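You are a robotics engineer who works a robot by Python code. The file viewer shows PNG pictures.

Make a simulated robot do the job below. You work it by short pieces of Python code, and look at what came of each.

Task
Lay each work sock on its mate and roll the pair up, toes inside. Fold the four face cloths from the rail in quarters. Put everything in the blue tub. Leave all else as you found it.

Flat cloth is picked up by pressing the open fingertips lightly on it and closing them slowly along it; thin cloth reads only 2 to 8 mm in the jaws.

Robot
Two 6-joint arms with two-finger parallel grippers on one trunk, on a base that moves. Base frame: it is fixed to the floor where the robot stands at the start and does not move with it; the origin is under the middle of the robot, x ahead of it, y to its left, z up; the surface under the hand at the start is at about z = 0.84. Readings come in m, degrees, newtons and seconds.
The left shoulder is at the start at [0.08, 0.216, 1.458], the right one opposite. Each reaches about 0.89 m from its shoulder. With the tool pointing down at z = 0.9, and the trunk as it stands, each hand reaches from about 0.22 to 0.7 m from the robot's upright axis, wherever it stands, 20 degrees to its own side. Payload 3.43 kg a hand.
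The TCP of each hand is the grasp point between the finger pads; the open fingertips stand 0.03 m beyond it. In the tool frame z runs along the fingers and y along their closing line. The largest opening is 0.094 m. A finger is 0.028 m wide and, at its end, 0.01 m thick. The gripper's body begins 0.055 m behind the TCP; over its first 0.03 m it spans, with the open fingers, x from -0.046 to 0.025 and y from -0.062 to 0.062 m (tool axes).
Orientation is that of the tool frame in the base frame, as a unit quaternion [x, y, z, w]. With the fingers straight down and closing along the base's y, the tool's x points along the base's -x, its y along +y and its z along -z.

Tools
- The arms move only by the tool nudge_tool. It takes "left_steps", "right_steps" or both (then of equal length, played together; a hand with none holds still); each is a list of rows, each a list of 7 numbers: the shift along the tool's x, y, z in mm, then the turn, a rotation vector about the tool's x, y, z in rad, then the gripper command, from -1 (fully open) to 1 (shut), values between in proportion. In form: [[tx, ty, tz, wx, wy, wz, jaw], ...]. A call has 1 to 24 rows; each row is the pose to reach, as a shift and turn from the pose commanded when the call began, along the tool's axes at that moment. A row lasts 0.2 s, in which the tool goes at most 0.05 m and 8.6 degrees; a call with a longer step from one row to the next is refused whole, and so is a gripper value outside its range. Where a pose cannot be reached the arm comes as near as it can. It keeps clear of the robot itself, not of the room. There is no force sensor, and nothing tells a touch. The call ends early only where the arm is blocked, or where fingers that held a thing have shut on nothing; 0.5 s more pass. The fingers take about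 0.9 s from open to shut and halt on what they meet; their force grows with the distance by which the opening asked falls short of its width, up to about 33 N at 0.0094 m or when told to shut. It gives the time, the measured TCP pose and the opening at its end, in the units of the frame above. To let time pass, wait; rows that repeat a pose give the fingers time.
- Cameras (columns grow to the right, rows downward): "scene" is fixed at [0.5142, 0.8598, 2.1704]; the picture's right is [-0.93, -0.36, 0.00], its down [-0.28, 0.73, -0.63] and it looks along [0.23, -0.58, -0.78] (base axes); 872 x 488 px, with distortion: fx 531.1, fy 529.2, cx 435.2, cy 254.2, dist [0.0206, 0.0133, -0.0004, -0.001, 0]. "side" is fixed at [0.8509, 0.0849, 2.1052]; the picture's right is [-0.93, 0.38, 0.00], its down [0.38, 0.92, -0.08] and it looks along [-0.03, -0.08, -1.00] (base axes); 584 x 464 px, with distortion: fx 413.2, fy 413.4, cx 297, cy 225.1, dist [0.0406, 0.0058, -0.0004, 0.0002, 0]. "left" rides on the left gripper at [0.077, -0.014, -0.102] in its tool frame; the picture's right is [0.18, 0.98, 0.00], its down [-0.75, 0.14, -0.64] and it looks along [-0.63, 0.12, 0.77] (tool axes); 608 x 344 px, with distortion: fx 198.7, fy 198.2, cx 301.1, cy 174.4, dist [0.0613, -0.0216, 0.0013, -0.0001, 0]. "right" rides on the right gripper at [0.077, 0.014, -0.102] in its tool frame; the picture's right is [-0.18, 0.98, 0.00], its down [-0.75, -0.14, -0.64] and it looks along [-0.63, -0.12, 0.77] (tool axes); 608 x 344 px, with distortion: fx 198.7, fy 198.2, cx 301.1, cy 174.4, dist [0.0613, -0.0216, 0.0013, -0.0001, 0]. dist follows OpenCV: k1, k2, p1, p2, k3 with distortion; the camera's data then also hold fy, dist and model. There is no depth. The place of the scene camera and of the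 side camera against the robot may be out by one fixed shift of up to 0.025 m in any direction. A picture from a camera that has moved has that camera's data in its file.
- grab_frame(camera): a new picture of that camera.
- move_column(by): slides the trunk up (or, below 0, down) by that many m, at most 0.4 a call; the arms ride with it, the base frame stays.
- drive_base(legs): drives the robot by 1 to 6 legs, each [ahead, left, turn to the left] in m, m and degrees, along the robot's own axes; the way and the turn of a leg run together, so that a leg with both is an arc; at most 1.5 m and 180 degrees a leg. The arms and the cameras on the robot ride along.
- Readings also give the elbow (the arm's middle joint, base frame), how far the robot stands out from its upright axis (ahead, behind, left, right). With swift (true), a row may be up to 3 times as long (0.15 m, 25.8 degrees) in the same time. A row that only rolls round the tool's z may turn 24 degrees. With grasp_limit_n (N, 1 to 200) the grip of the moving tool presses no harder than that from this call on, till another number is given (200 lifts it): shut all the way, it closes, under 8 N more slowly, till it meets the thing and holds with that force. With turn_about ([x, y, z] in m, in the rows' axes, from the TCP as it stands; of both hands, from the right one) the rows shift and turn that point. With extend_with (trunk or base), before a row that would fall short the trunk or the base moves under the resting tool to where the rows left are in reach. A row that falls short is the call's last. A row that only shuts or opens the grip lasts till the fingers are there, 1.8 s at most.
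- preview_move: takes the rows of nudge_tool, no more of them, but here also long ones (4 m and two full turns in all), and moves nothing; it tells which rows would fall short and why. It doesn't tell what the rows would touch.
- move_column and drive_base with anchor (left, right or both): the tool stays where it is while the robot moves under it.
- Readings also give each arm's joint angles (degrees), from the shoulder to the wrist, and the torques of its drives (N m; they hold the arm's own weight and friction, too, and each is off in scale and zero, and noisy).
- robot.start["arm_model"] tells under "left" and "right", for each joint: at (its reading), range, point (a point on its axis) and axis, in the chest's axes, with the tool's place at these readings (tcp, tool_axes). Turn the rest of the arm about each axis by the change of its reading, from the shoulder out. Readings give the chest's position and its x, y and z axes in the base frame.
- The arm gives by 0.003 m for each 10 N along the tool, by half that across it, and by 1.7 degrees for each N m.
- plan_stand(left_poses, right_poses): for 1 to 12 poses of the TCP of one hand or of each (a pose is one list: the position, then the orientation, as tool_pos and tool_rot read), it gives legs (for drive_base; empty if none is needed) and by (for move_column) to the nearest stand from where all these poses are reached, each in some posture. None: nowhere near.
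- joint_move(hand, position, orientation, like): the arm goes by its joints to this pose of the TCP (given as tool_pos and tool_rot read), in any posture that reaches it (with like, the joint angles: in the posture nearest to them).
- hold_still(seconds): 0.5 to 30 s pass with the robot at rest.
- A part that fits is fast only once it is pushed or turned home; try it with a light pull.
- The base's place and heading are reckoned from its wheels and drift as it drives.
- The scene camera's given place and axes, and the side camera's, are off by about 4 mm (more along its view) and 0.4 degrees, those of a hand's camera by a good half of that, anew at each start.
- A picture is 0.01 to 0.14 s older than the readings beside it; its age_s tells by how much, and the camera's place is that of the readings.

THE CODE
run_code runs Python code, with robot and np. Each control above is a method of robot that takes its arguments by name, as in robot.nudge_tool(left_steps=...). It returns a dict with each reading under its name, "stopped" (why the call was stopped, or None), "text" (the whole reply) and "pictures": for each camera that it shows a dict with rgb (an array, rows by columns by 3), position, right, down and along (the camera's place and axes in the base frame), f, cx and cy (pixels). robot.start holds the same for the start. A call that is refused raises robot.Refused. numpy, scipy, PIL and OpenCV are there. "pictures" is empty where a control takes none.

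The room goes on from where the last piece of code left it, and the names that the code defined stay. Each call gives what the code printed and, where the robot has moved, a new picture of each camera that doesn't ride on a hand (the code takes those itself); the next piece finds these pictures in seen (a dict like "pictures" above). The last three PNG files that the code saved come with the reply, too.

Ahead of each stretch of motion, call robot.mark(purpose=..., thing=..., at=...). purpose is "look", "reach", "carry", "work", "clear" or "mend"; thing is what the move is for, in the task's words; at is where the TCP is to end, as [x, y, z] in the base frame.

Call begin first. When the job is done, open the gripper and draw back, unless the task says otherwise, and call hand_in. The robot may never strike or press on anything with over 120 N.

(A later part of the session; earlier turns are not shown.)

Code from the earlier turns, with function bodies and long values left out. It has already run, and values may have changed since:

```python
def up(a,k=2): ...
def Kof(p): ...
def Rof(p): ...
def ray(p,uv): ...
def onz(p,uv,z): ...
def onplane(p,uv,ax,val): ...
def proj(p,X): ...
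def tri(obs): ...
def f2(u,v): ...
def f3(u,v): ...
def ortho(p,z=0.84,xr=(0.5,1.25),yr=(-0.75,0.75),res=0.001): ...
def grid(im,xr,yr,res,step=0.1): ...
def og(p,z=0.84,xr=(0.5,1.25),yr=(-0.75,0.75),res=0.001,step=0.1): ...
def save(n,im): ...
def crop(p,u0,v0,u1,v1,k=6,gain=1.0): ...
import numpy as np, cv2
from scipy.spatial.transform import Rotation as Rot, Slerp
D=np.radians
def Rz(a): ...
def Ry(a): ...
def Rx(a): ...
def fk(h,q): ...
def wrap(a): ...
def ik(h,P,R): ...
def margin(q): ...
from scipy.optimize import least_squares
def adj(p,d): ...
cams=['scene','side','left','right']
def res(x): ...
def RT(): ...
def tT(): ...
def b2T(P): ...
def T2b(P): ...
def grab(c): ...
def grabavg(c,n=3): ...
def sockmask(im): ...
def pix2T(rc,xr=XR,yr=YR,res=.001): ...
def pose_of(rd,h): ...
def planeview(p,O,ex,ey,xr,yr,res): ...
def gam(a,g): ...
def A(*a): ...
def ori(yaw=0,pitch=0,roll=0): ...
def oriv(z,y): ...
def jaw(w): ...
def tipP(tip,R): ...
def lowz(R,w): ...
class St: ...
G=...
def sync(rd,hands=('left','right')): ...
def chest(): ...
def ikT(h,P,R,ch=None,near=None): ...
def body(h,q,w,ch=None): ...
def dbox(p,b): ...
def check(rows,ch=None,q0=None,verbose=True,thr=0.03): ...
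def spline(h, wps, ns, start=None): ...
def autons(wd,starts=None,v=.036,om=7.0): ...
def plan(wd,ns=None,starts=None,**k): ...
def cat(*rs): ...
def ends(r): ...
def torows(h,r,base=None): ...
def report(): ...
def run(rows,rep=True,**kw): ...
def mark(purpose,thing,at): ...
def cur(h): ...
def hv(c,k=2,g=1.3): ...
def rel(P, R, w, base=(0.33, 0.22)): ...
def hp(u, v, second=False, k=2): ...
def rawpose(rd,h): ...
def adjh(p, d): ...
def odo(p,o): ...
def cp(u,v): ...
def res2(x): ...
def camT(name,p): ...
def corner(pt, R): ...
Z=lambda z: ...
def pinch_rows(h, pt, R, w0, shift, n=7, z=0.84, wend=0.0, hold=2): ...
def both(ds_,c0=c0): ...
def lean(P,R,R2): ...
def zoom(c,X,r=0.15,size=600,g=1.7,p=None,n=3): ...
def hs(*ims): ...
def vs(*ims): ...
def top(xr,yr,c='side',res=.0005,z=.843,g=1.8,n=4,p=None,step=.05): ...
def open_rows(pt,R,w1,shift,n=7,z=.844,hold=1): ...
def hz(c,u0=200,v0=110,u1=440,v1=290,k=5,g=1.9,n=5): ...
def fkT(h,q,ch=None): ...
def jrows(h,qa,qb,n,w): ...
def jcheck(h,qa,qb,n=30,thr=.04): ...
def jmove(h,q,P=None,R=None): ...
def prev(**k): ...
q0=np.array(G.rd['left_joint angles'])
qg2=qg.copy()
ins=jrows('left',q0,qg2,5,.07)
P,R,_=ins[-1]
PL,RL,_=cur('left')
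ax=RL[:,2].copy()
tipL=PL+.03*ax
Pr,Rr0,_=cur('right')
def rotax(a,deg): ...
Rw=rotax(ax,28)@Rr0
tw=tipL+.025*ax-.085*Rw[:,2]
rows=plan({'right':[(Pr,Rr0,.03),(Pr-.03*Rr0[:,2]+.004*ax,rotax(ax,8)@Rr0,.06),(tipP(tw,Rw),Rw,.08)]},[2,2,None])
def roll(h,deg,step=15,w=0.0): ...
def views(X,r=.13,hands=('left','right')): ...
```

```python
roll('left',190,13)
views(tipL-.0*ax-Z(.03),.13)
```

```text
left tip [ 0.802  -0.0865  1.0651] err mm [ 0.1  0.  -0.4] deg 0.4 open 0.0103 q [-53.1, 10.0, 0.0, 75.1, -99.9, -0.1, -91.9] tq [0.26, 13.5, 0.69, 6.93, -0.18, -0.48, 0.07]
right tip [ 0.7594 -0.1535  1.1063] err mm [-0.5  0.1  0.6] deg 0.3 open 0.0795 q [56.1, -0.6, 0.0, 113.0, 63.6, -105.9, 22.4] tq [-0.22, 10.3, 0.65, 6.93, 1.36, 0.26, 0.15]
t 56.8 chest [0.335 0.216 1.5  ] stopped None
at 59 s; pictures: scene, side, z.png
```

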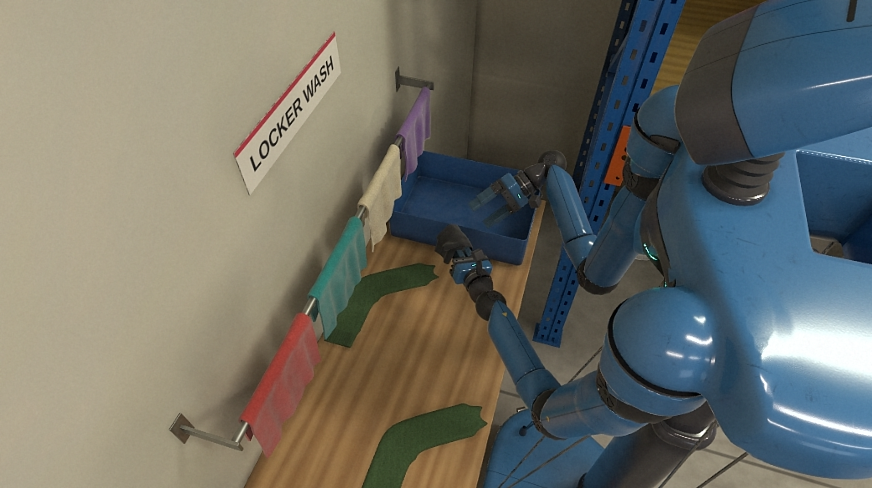

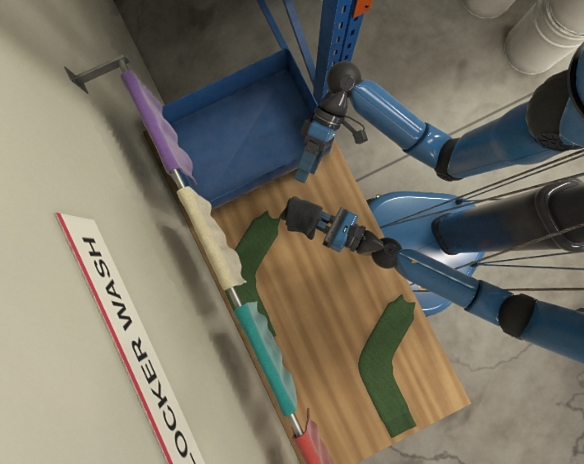

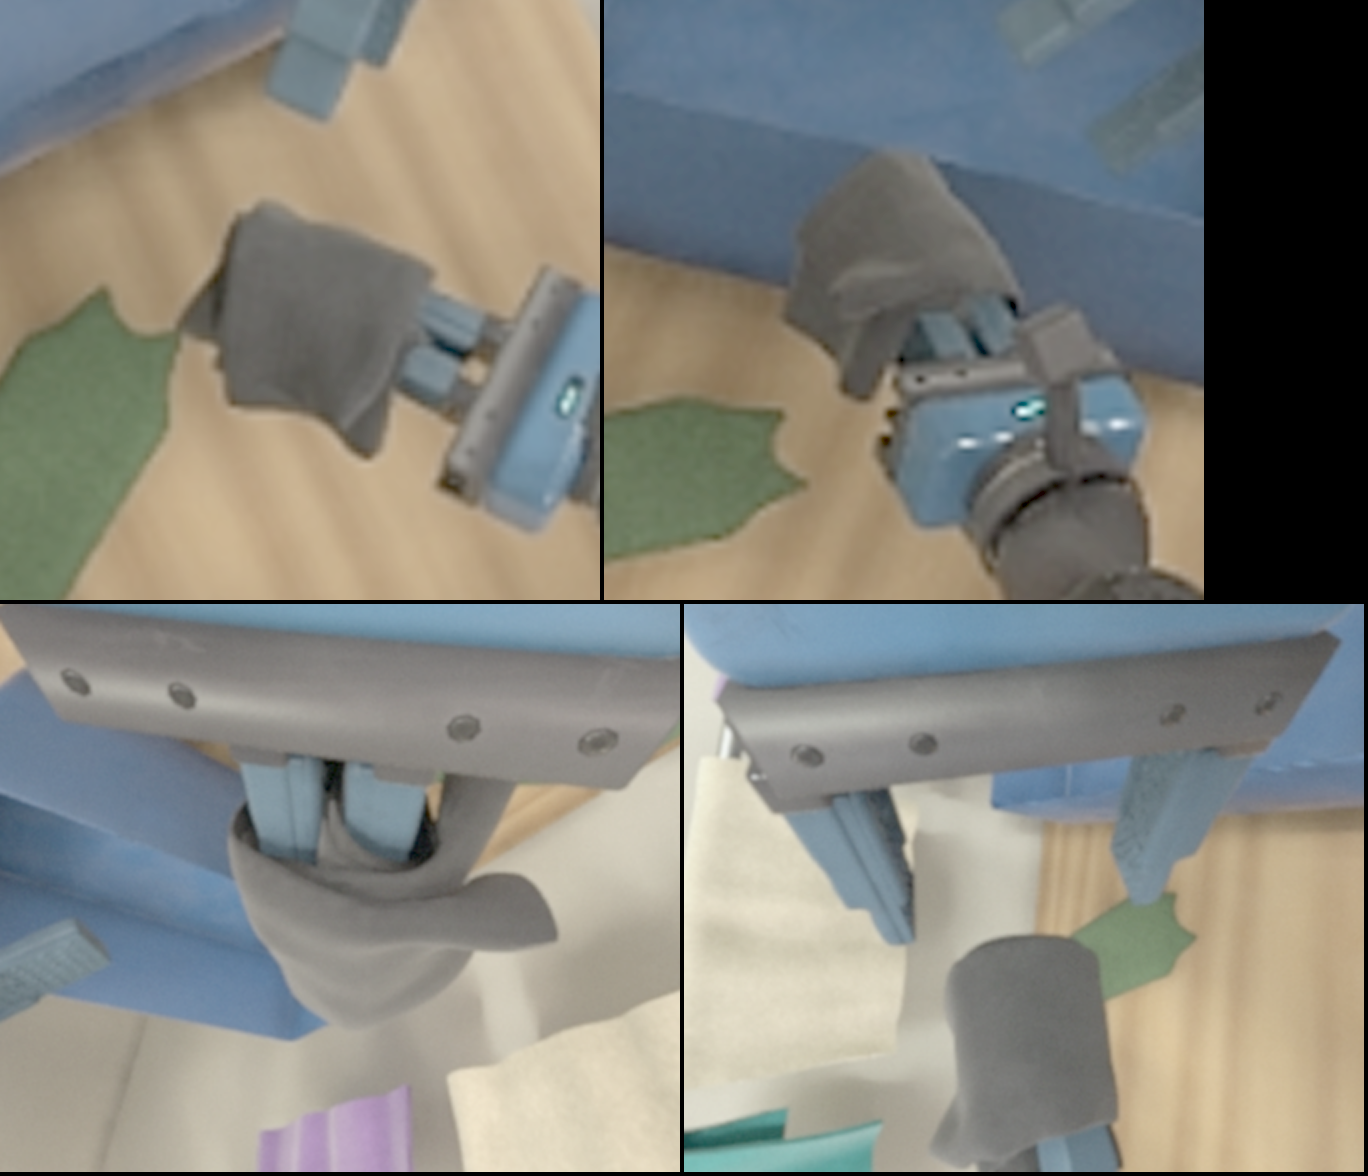

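```python
roll('left',80,13.4)
views(tipL-.0*ax-Z(.0),.11)
for c in('side','scene','right'):
    p=grab(c);print(c,proj(p,[tipL,tipL+.03*ax,tipL-.055*ax]).round(1).tolist())
def annot(c,X,marks,r=.1,size=600,g=2):
    p=grabavg(c,3);uv=proj(p,X)[0];hw=r*p['f']/np.linalg.norm(np.array(X)-p['position']);k=size/(2*hw)
    im=zoom(c,X,r,size,g,p=p).copy()
    for m in proj(p,marks):
        if np.isfinite(m).all(): cv2.circle(im,tuple(((m-uv)*k+size/2).astype(int)),3,(255,0,0),-1)
    return im
mk=[tipL+t*ax for t in(-.06,-.03,0,.03)]
save('h.png',hs(annot('side',tipL,mk),annot('right',tipL,mk,.09)))
```

```text
left tip [ 0.8016 -0.0861  1.0652] err mm [-0.4  0.4 -0.3] deg 0.4 open 0.0103 q [-53.1, 9.9, 0.0, 75.2, -139.6, -0.1, -132.2] tq [1.27, 14.04, 0.59, 7.31, -0.18, -1.11, 0.03]
right tip [ 0.7594 -0.1535  1.1063] err mm [-0.5  0.1  0.6] deg 0.3 open 0.0795 q [56.1, -0.6, 0.0, 113.0, 63.6, -105.9, 22.4] tq [-0.29, 10.28, 0.56, 8.33, 1.29, 0.3, 0.14]
t 60.8 chest [0.335 0.216 1.5  ] stopped None
side [[299.6, 211.2], [289.0, 206.0], [319.3, 220.9]]
scene [[453.9, 240.4], [450.0, 233.1], [461.4, 254.2]]
right [[295.1, 75.0], [300.6, 104.5], [281.6, 1.8]]
at 65 s; pictures: scene, side, z.png, h.png
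```

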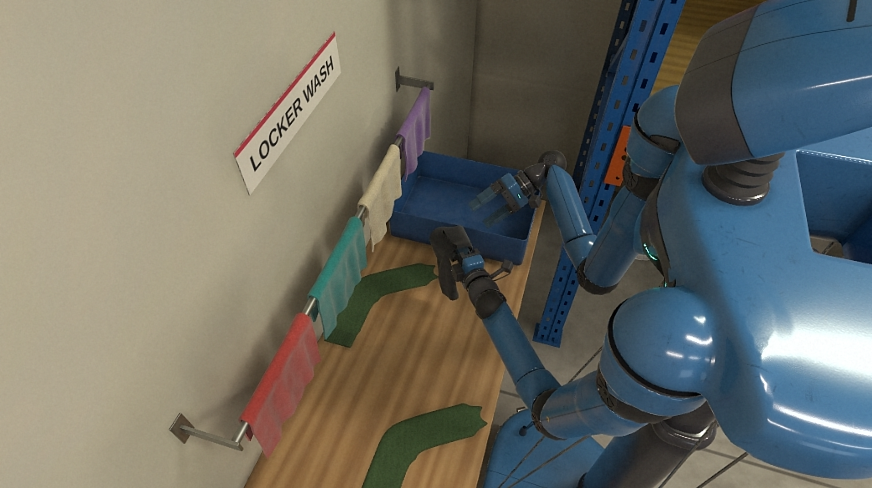

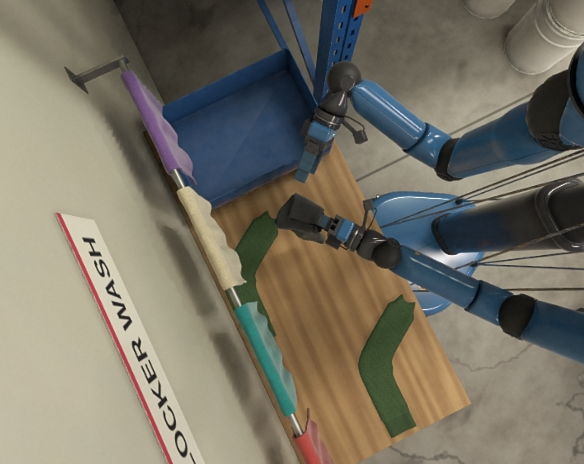

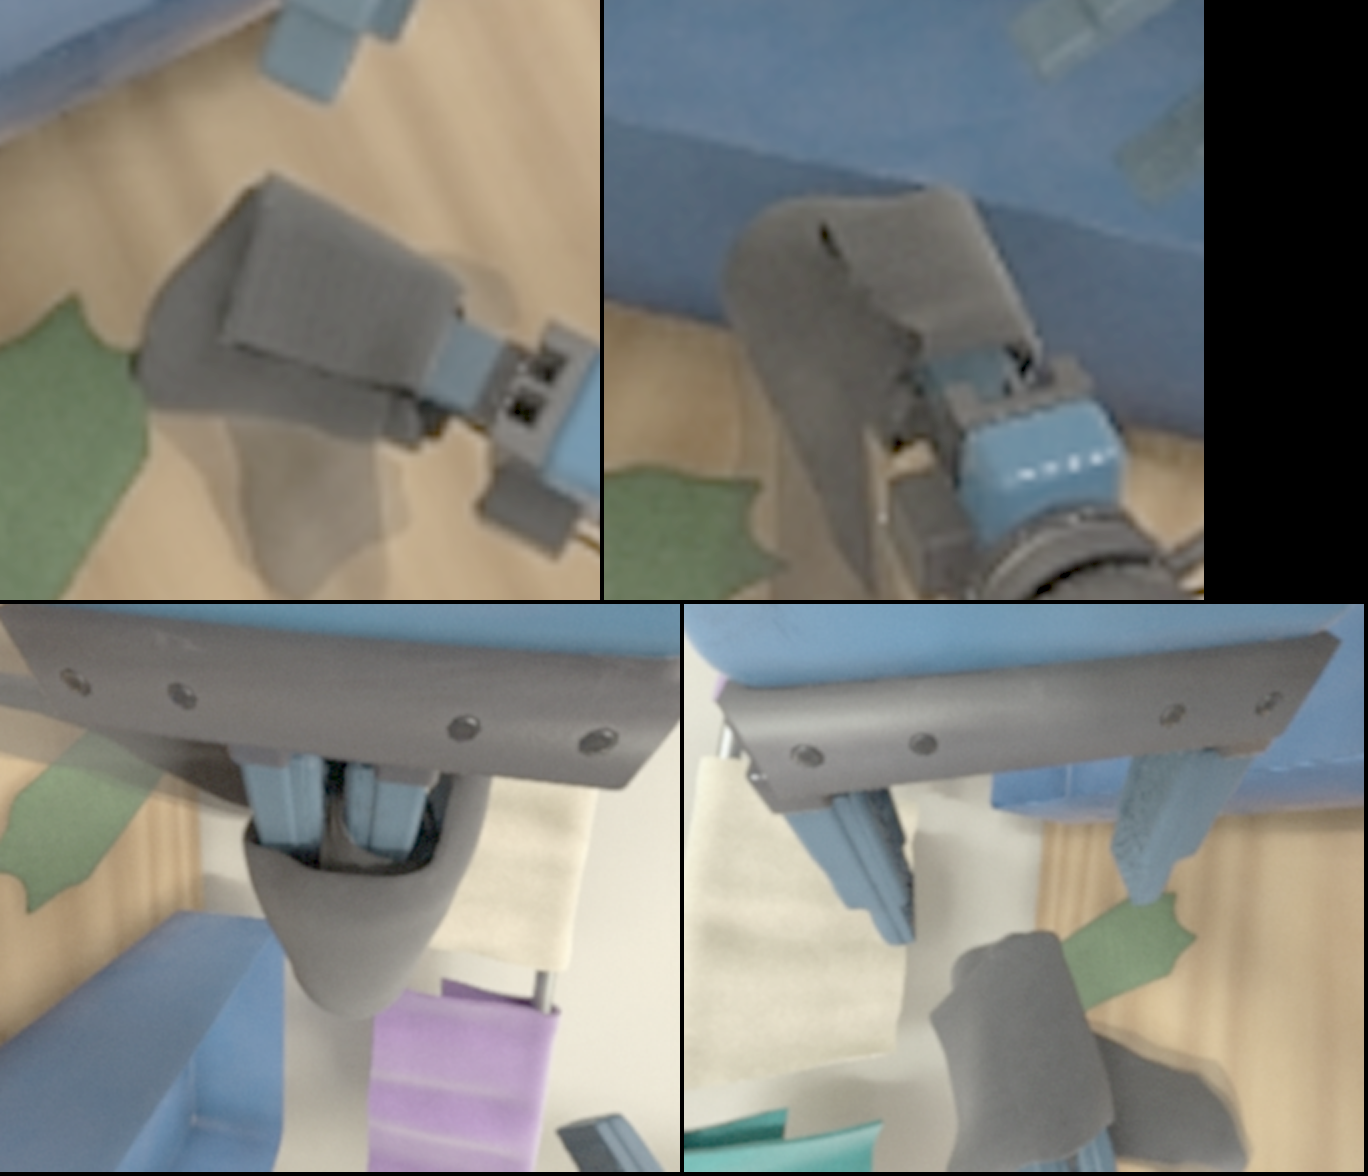

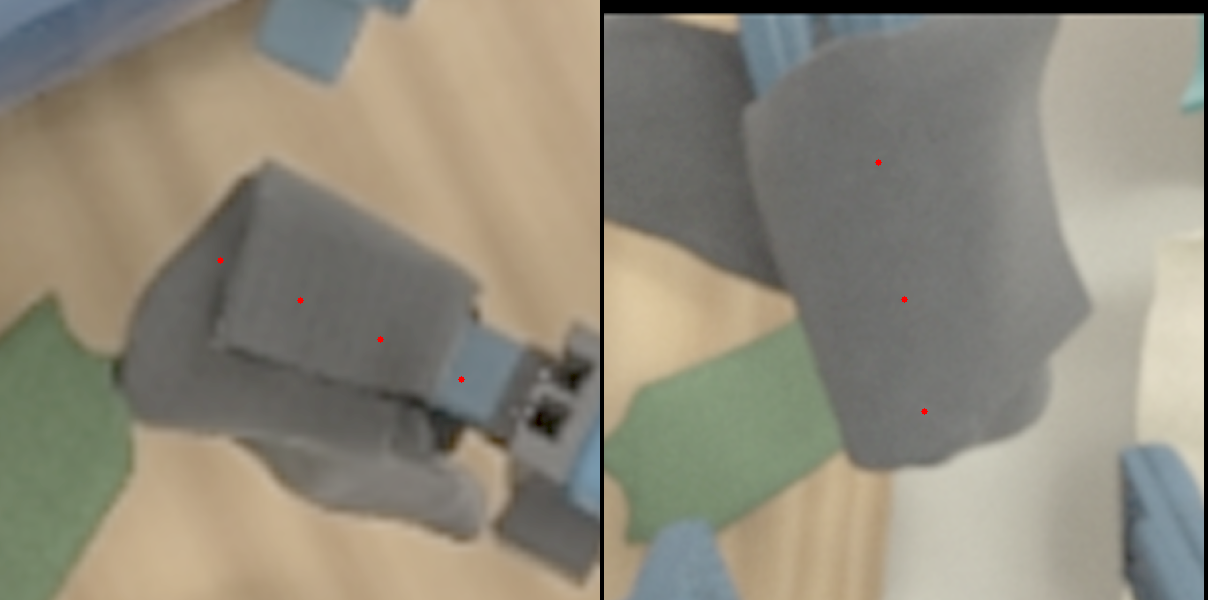

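```python
Sx={c:grabavg(c,2) for c in cams}
ey=np.cross(A(0,0,1),ax);ey/=np.linalg.norm(ey);ez=np.cross(ax,ey)
ims=[]
for c in('right','scene'):
    im=gam(planeview(Sx[c],tipL+.032*ey,ax,-ez,(-.12,.1),(-.08,.24),.0005),2).copy()
    for zz in np.arange(-.06,.24,.02):
        r=int((zz+.08)/.0005);cv2.line(im,(0,r),(12,r),(255,255,0));cv2.putText(im,'%d'%round(zz*1000),(14,r+4),0,.4,(255,255,0))
    im[::4,int(.12/.0005)]=(255,0,0);ims.append(im)
save('z.png',hs(*ims,up(gam(Sx['left']['rgb'][::-1,::-1].copy(),1.8),1)))
ctr=tipL+.018*ax
Rv=oriv(-ez,ey)
for ln in(10,15,20,25,30,35):
    Rq=rotax(ax,ln)@Rv;print(ln,Rq[:,2].round(2),ikT('right',tipP(ctr+.04*Rq[:,2],Rq),Rq).round(0),ikT('right',tipP(ctr-.035*Rq[:,2],Rq),Rq).round(0))
```

```text
10 [ 0.09  0.17 -0.98] [  19.   11.    0.  105.   12. -114.   39.] [  21.   15.    0.  113.   14. -126.   41.]
15 [ 0.16  0.22 -0.96] [  21.    9.    0.  107.   16. -111.   39.] [  24.   13.    0.  115.   19. -124.   41.]
20 [ 0.23  0.27 -0.94] [  23.    7.    0.  108.   21. -108.   38.] [  27.   11.    0.  117.   23. -121.   40.]
25 [ 0.29  0.31 -0.9 ] [  25.    6.    0.  108.   25. -105.   37.] [  30.    9.    0.  118.   28. -118.   39.]
30 [ 0.36  0.36 -0.86] [  27.    4.    0.  109.   29. -101.   36.] [  33.    7.    0.  118.   33. -114.   38.]
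35 [ 0.42  0.4  -0.82] [ 29.   3.   0. 109.  34. -98.  35.] [  36.    5.    0.  118.   37. -111.   36.]
at 65 s; pictures: z.png
```

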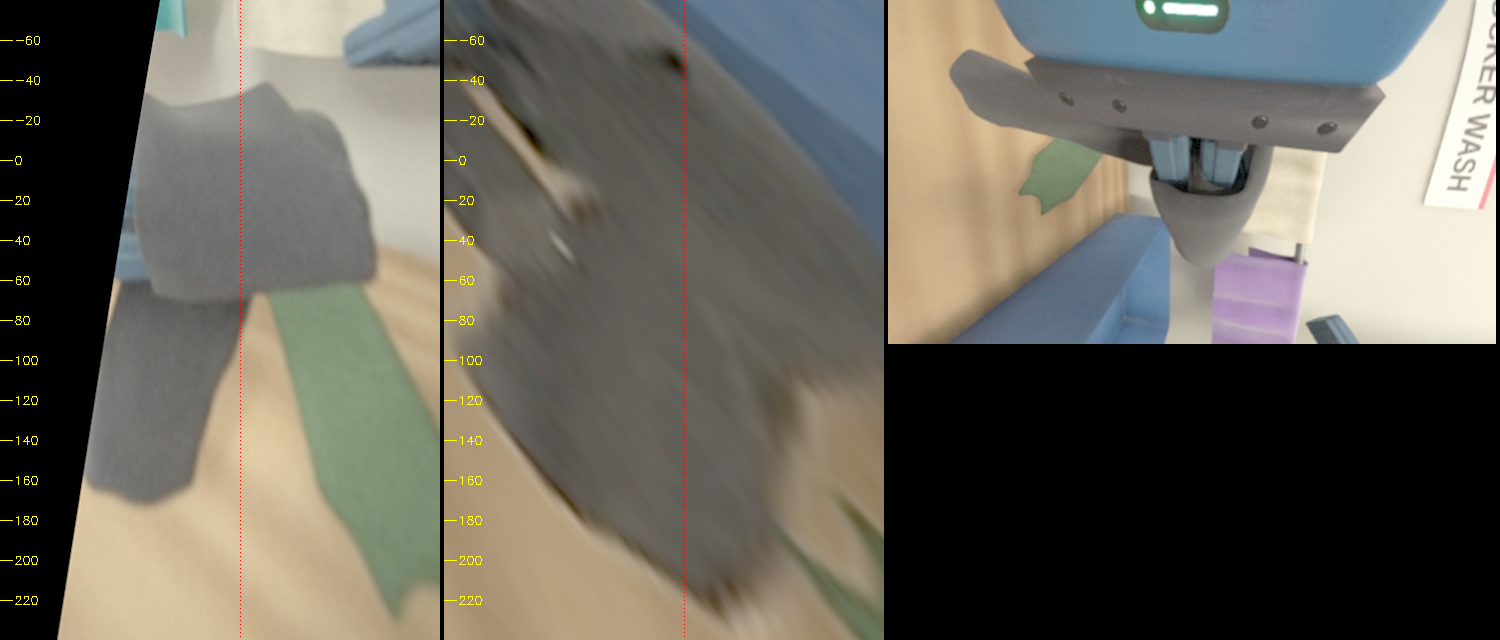

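```python
def tk(ln,depth,side=0.,axial=.018,w=.094):
    Rq=rotax(ax,ln)@Rv;return (tipP(tipL+axial*ax+depth*Rq[:,2]+side*Rq[:,1],Rq),Rq,w)
rows=plan({'right':[tk(50,-.04,.004,.019),tk(36,.005,.007),tk(18,.036,.008)]},[3,3,4])
check(rows,thr=.02)
mark('reach','rolled black pair',rows['right'][-1][0])
run(rows)
views(tipL,.11)
```

```text
rows 10 | close: []
  right min margin 5 at row 9 [22.0, 9.0, 0.0, 107.0, 19.0, -110.0, 40.0] end [22.0, 9.0, 0.0, 107.0, 19.0, -110.0, 40.0] max dq 5
left tip [ 0.8021 -0.0863  1.0646] err mm [ 0.2  0.2 -0.8] deg 0.4 open 0.0103 q [-53.1, 10.0, 0.0, 75.1, -139.7, 0.0, -132.1] tq [0.03, 13.12, 0.12, 7.66, -0.12, -1.07, 0.05]
right tip [ 0.8254 -0.0876  1.0329] err mm [-0.7 -0.   0.5] deg 0.3 open 0.0935 q [21.7, 8.8, 0.0, 107.7, 18.9, -109.8, 39.4] tq [-0.13, 13.31, 1.15, 7.75, 0.55, 0.15, 0.05]
t 67.1 chest [0.335 0.217 1.5  ] stopped None
at 67 s; pictures: scene, side, z.png
```

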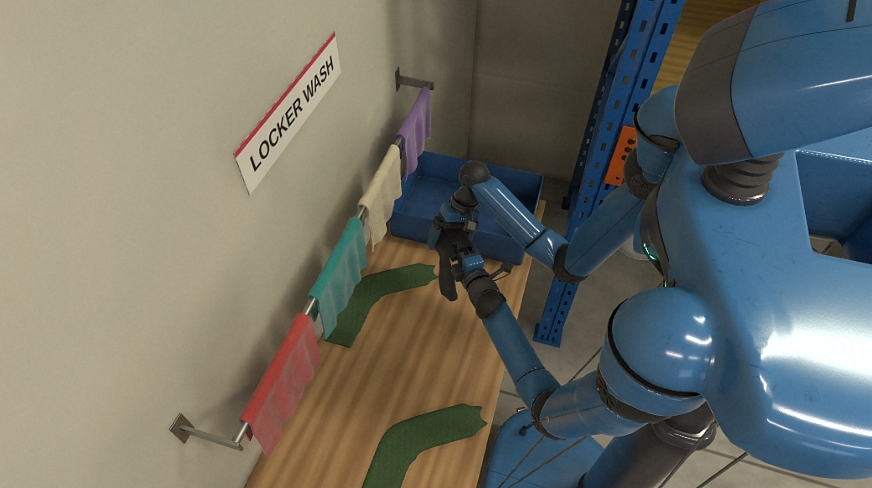

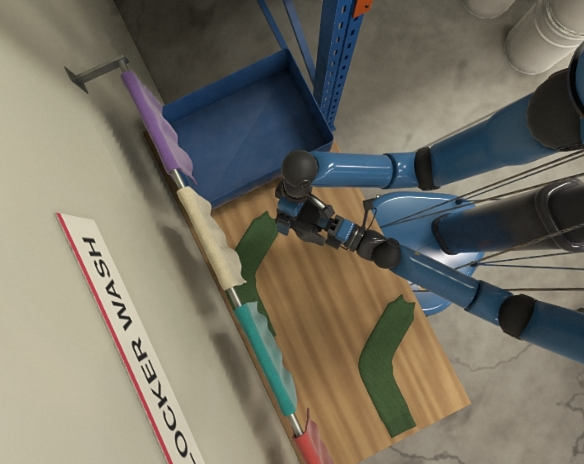

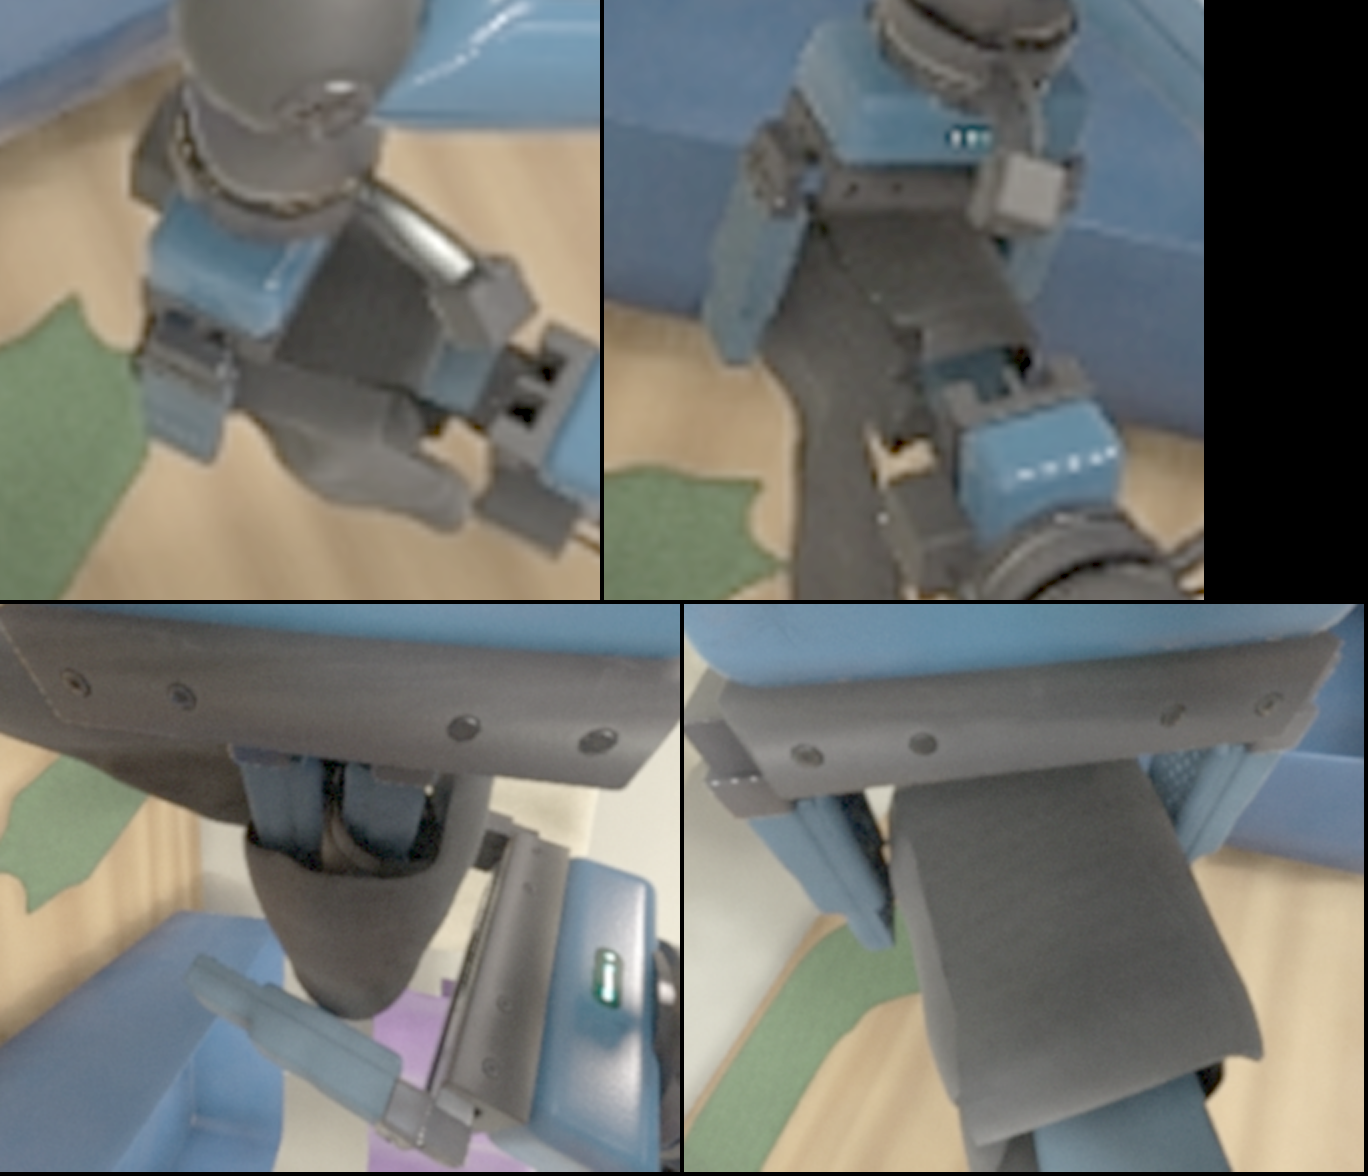

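```python
r={'right':[tk(18,.036,.008-.005*i/7,w=.094-.013*i) for i in range(1,8)]+[tk(18,.036,.003,w=0.)]*2}
mark('reach','rolled black pair',r['right'][-1][0])
run(r,grasp_limit_n=18)
views(tipL,.11)
```

```text
left tip [ 0.7985 -0.0858  1.0641] err mm [-3.2  0.9 -1.3] deg 0.7 open 0.0105 q [-53.2, 9.5, 0.0, 75.6, -139.6, 0.3, -132.0] tq [2.31, 15.71, 0.66, 8.12, -0.2, -1.69, -0.03]
right tip [ 0.8235 -0.0909  1.0314] err mm [ 1.3 -0.5  0.5] deg 0.3 open 0.025 q [22.3, 8.6, 0.0, 107.7, 19.1, -109.6, 39.0] tq [-0.15, 10.48, 0.52, 6.97, 0.63, -1.85, 0.17]
t 72.6 chest [0.335 0.216 1.5  ] stopped None
at 75 s; pictures: scene, side, z.png
```

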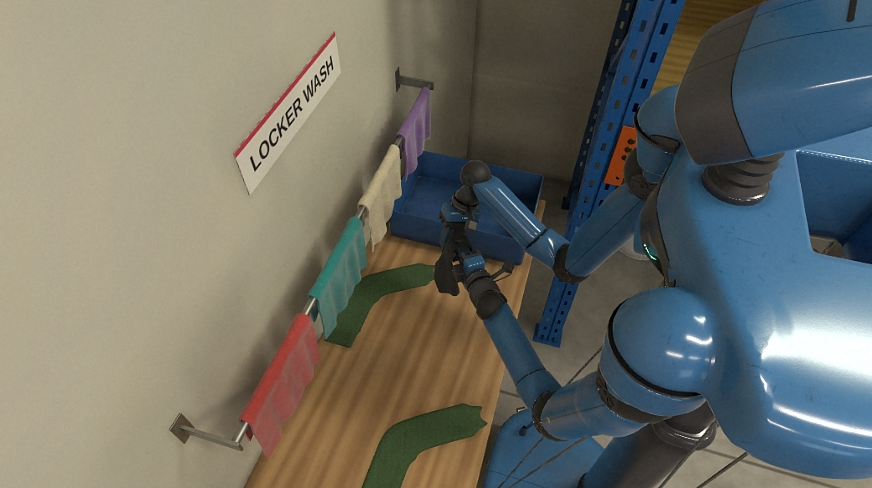

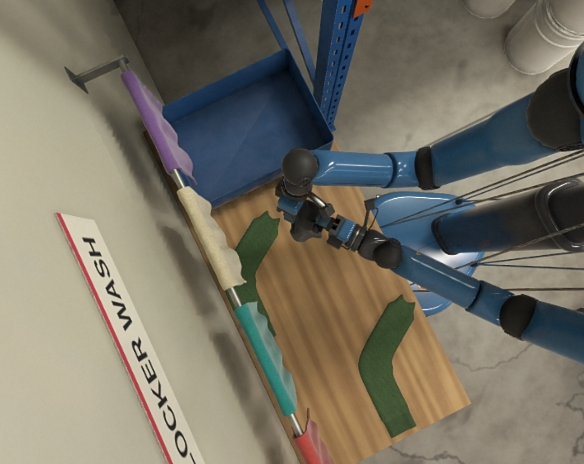

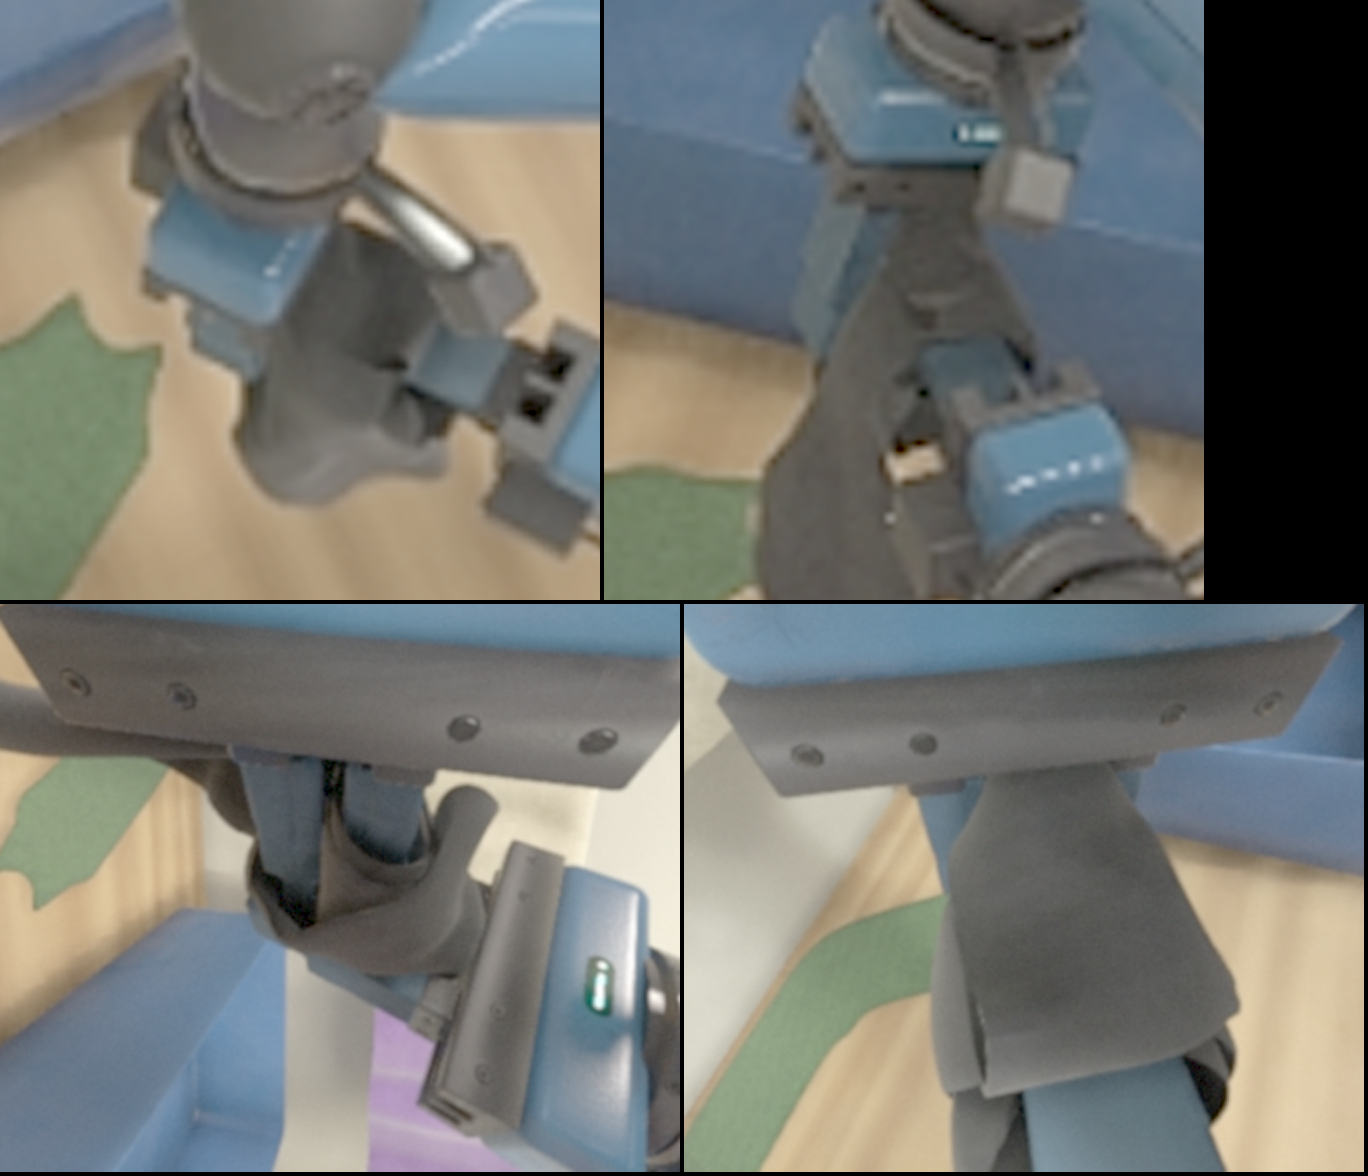

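```python
def axial_rows(h,q0,P0_,axv,dists,ws):
    out=[];q=q0.copy()
    for d,w in zip(dists,ws):
        def f(x): qq=q.copy();qq[[0,1,3]]=x;return (fkT(h,qq)[0]-(P0_+d*axv))*100
        q[[0,1,3]]=least_squares(f,q[[0,1,3]]).x;out.append((*fkT(h,q),w))
    return out,q
q0=np.array(G.rd['left_joint angles']);q0[5]=0
ds_=[0,0,0,-.004,-.012,-.022,-.034,-.048,-.064,-.082,-.10]
out,qe=axial_rows('left',q0,cur('left')[0],ax,ds_,[.017]*len(ds_));print(qe.round(1))
mark('clear','rolled black pair',out[-1][0])
run({'left':out})
views(tipL,.11)
```

```text
[ -53.    -6.4    0.    93.9 -139.6    0.  -132. ]
left tip [ 0.7424 -0.0063  1.0744] err mm [ 0.   0.3 -0.5] deg 0.2 open 0.0173 q [-53.0, -6.4, 0.0, 93.9, -140.1, 0.0, -131.7] tq [0.52, 8.06, 0.34, 7.41, -0.04, -1.17, 0.13]
right tip [ 0.8215 -0.0897  1.031 ] err mm [-0.6  0.7  0.1] deg 0.1 open 0.0165 q [22.2, 8.3, 0.0, 108.0, 18.9, -109.6, 39.2] tq [-0.34, 13.3, 0.95, 8.15, 0.48, 0.03, 0.12]
t 78.2 chest [0.334 0.217 1.5  ] stopped None
at 78 s; pictures: scene, side, z.png
```

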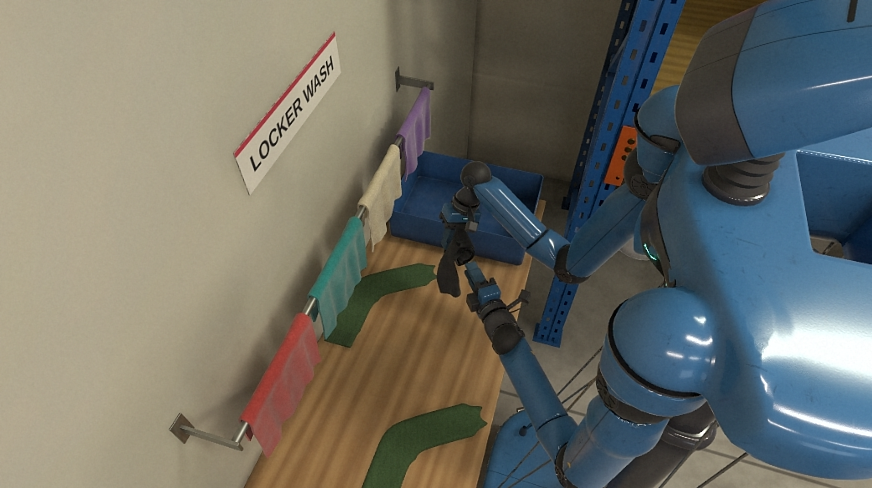

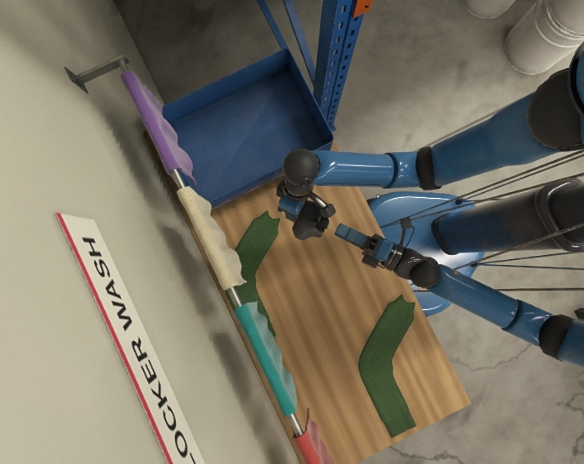

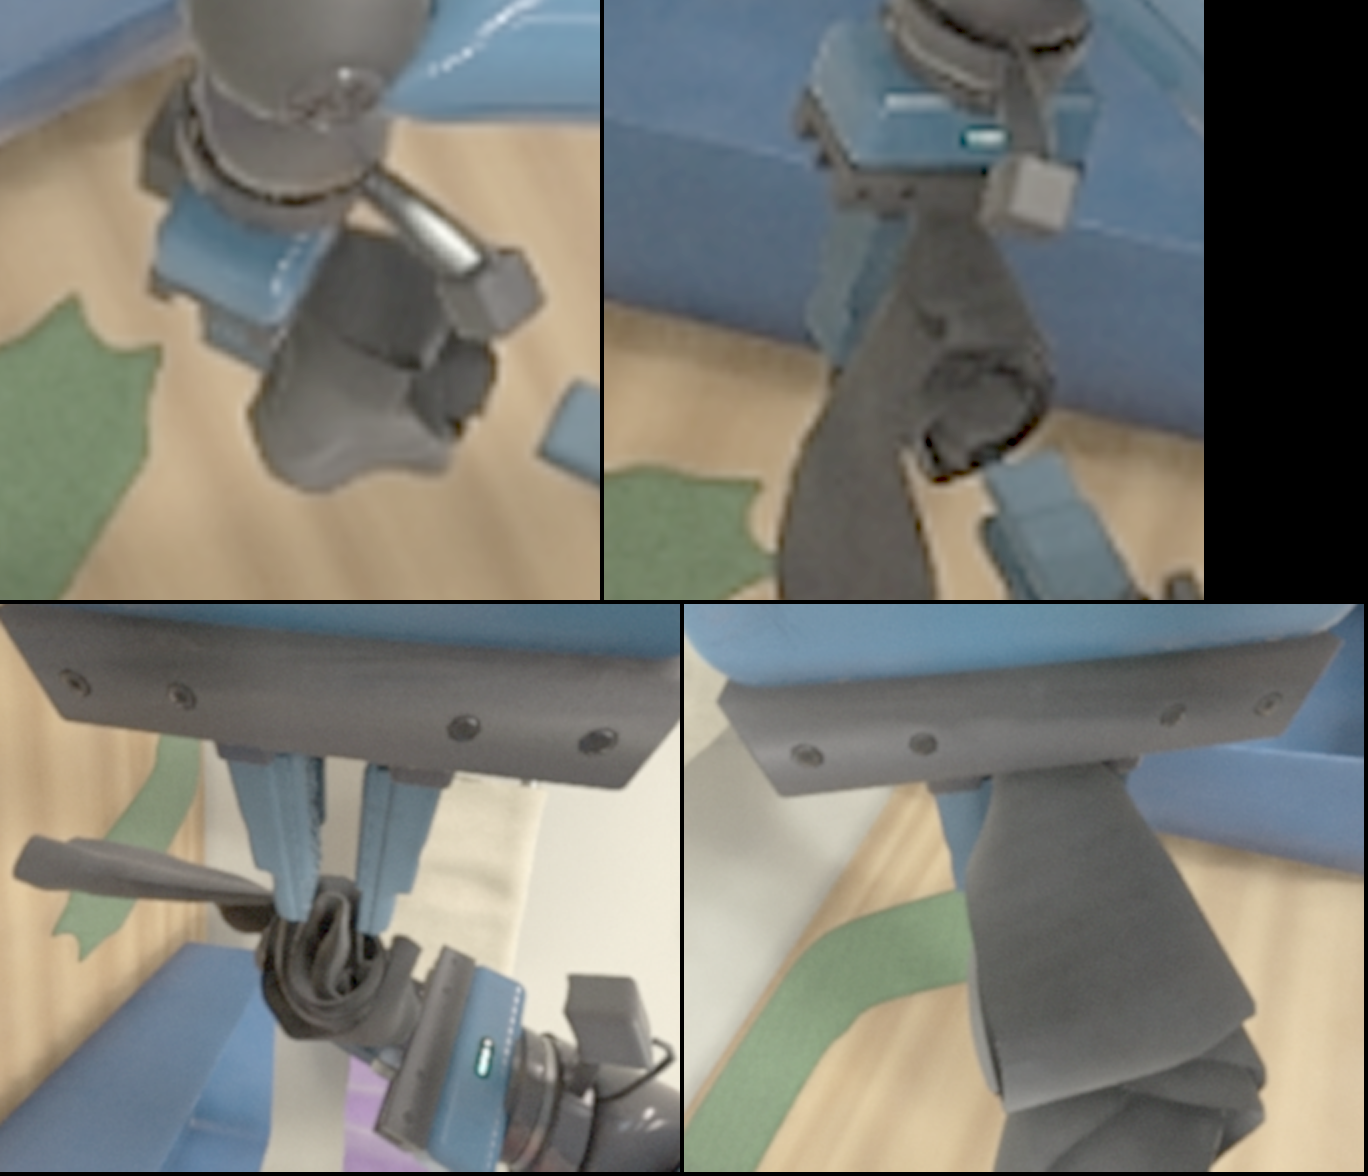

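```python
a=hz('left',130,160,380,310,6,2.4)
save('z.png',np.rot90(a).copy())
save('h.png',hs(hv('right',2,2),zoom('scene',tipL-Z(.06),.15,690,2.2)))
save('t.png',hs(top((.58,1.12),(-.58,-.2),'side',.001,.843,2),top((.58,1.12),(-.58,-.2),'scene',.001,.843,2),top((.58,1.12),(-.58,-.2),'side',.001,.96,2),top((.58,1.12),(-.58,-.2),'scene',.001,.96,2)))
```

```text
at 78 s; pictures: z.png, h.png, t.png
```

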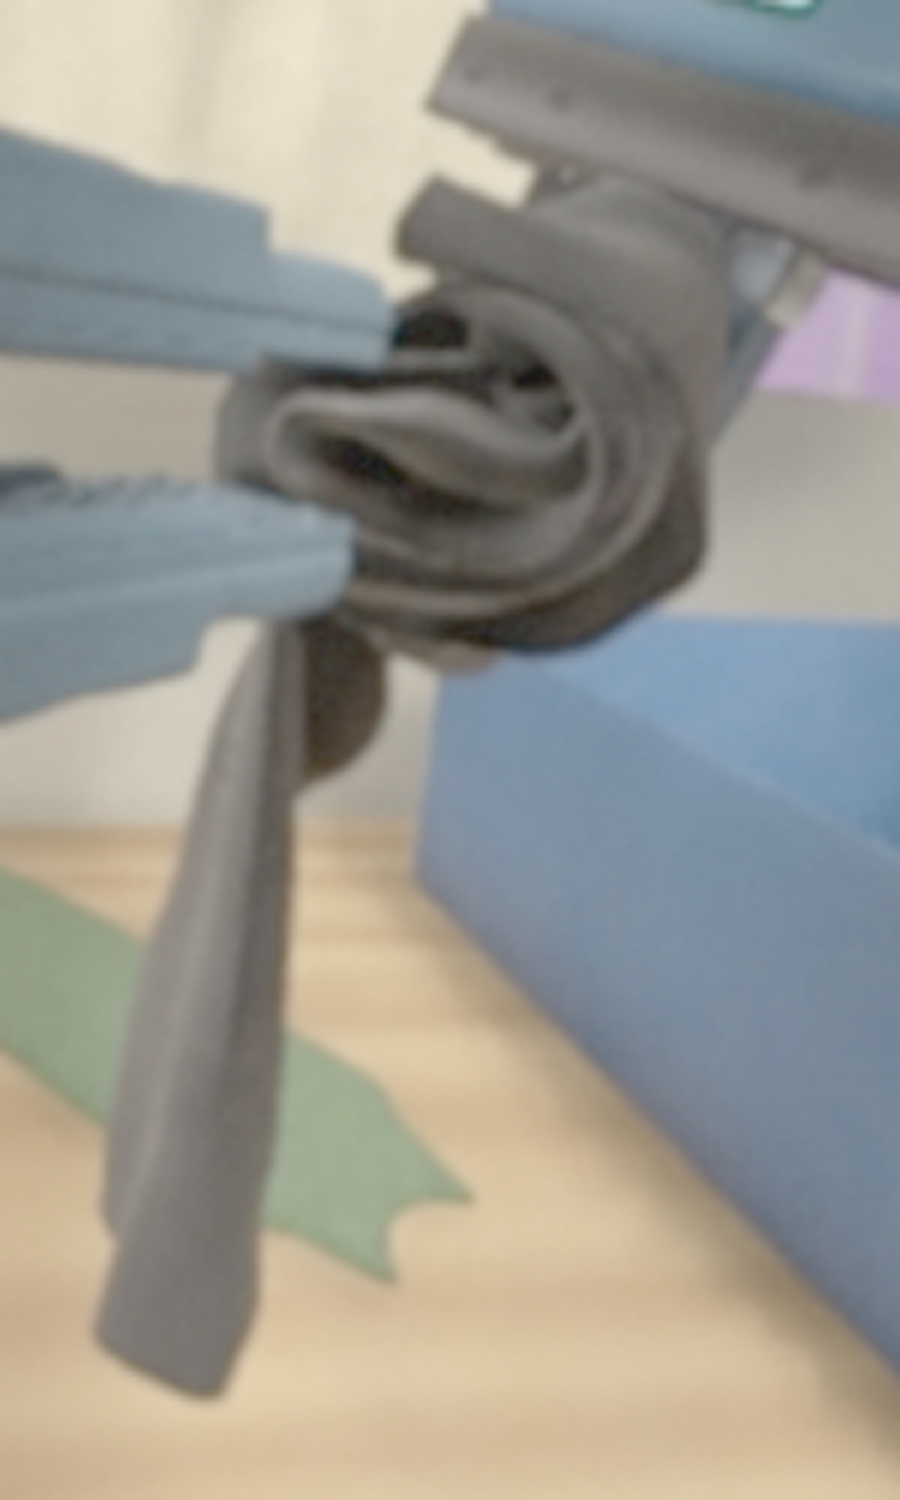

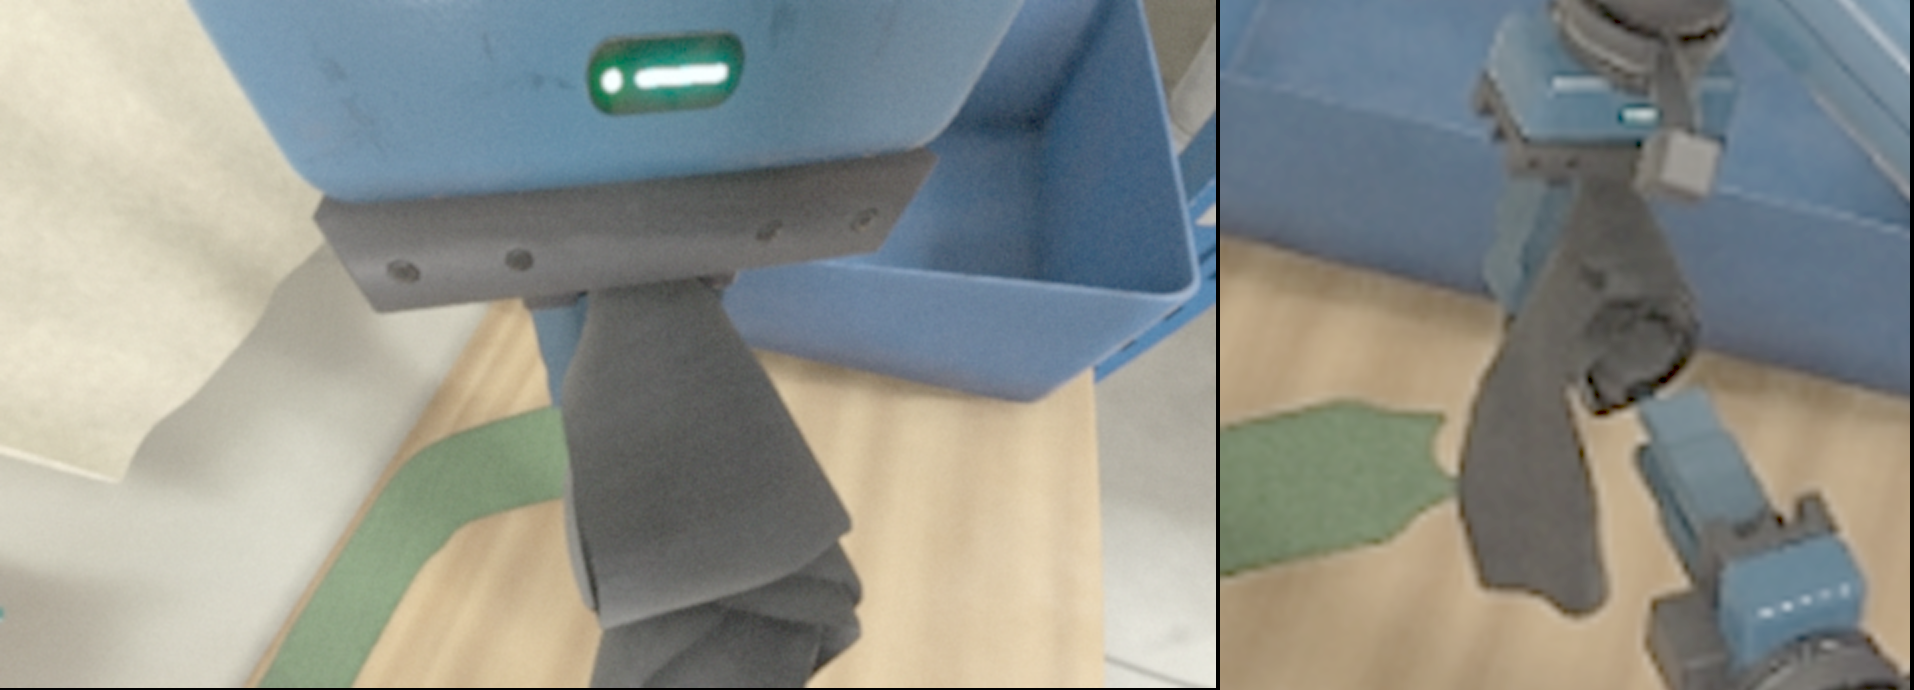

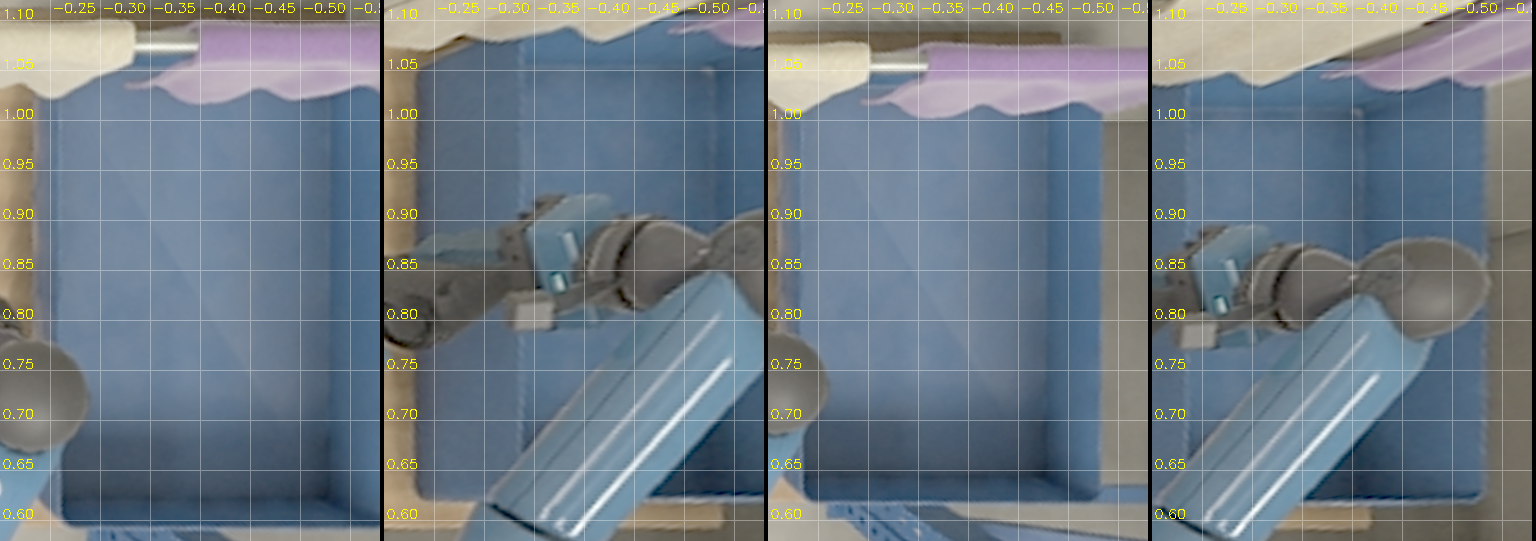

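```python
q0=np.array(G.rd['left_joint angles'])
Rpk=ori(-48,42);Ppk=tipP((.70,.20,.985),Rpk)
qpk=ikT('left',Ppk,Rpk,near=A(-40,0,0,90,0,-50,0));print(qpk.round(0));jcheck('left',q0,qpk)
fh=A(ey[0],ey[1],0);axh=A(ax[0],ax[1],0);axh/=np.linalg.norm(axh)
Rv0=oriv((0,0,-1),fh)
def RL_(ln): return rotax(axh,ln)@Rv0
LAY=A(.78,-.02,0)
def rp(s,z,ln,a=0.,w=0.): R=RL_(ln);return (tipP(LAY+s*fh+a*axh+Z(z),R),R,w)
rows=plan({'right':[rp(-.085,.995,36,.025),rp(-.07,.955,44,.02),rp(-.035,.905,50,.01),rp(0,.861,54)]},v=.024,om=6)
_q=G.rd['left_joint angles'];G.rd['left_joint angles']=list(qpk);check(rows);G.rd['left_joint angles']=_q
```

```text
[-32. -23.   0. 121.  12. -58. -18.]
joint path {'arm': (np.float64(0.058), 'cam/upper', 0)}
rows 13 | close: [(('right', 'table', 'arm'), 0.023, 'body', 12), (('right', 'table', 'tip'), 0.017, 'tip', 12)]
  right min margin 7 at row 0 [26.0, 2.0, 0.0, 114.0, 22.0, -108.0, 36.0] end [32.0, -11.0, 0.0, 82.0, 59.0, -62.0, -4.0] max dq 6
at 78 s; pictures: none, as the robot has not moved
```

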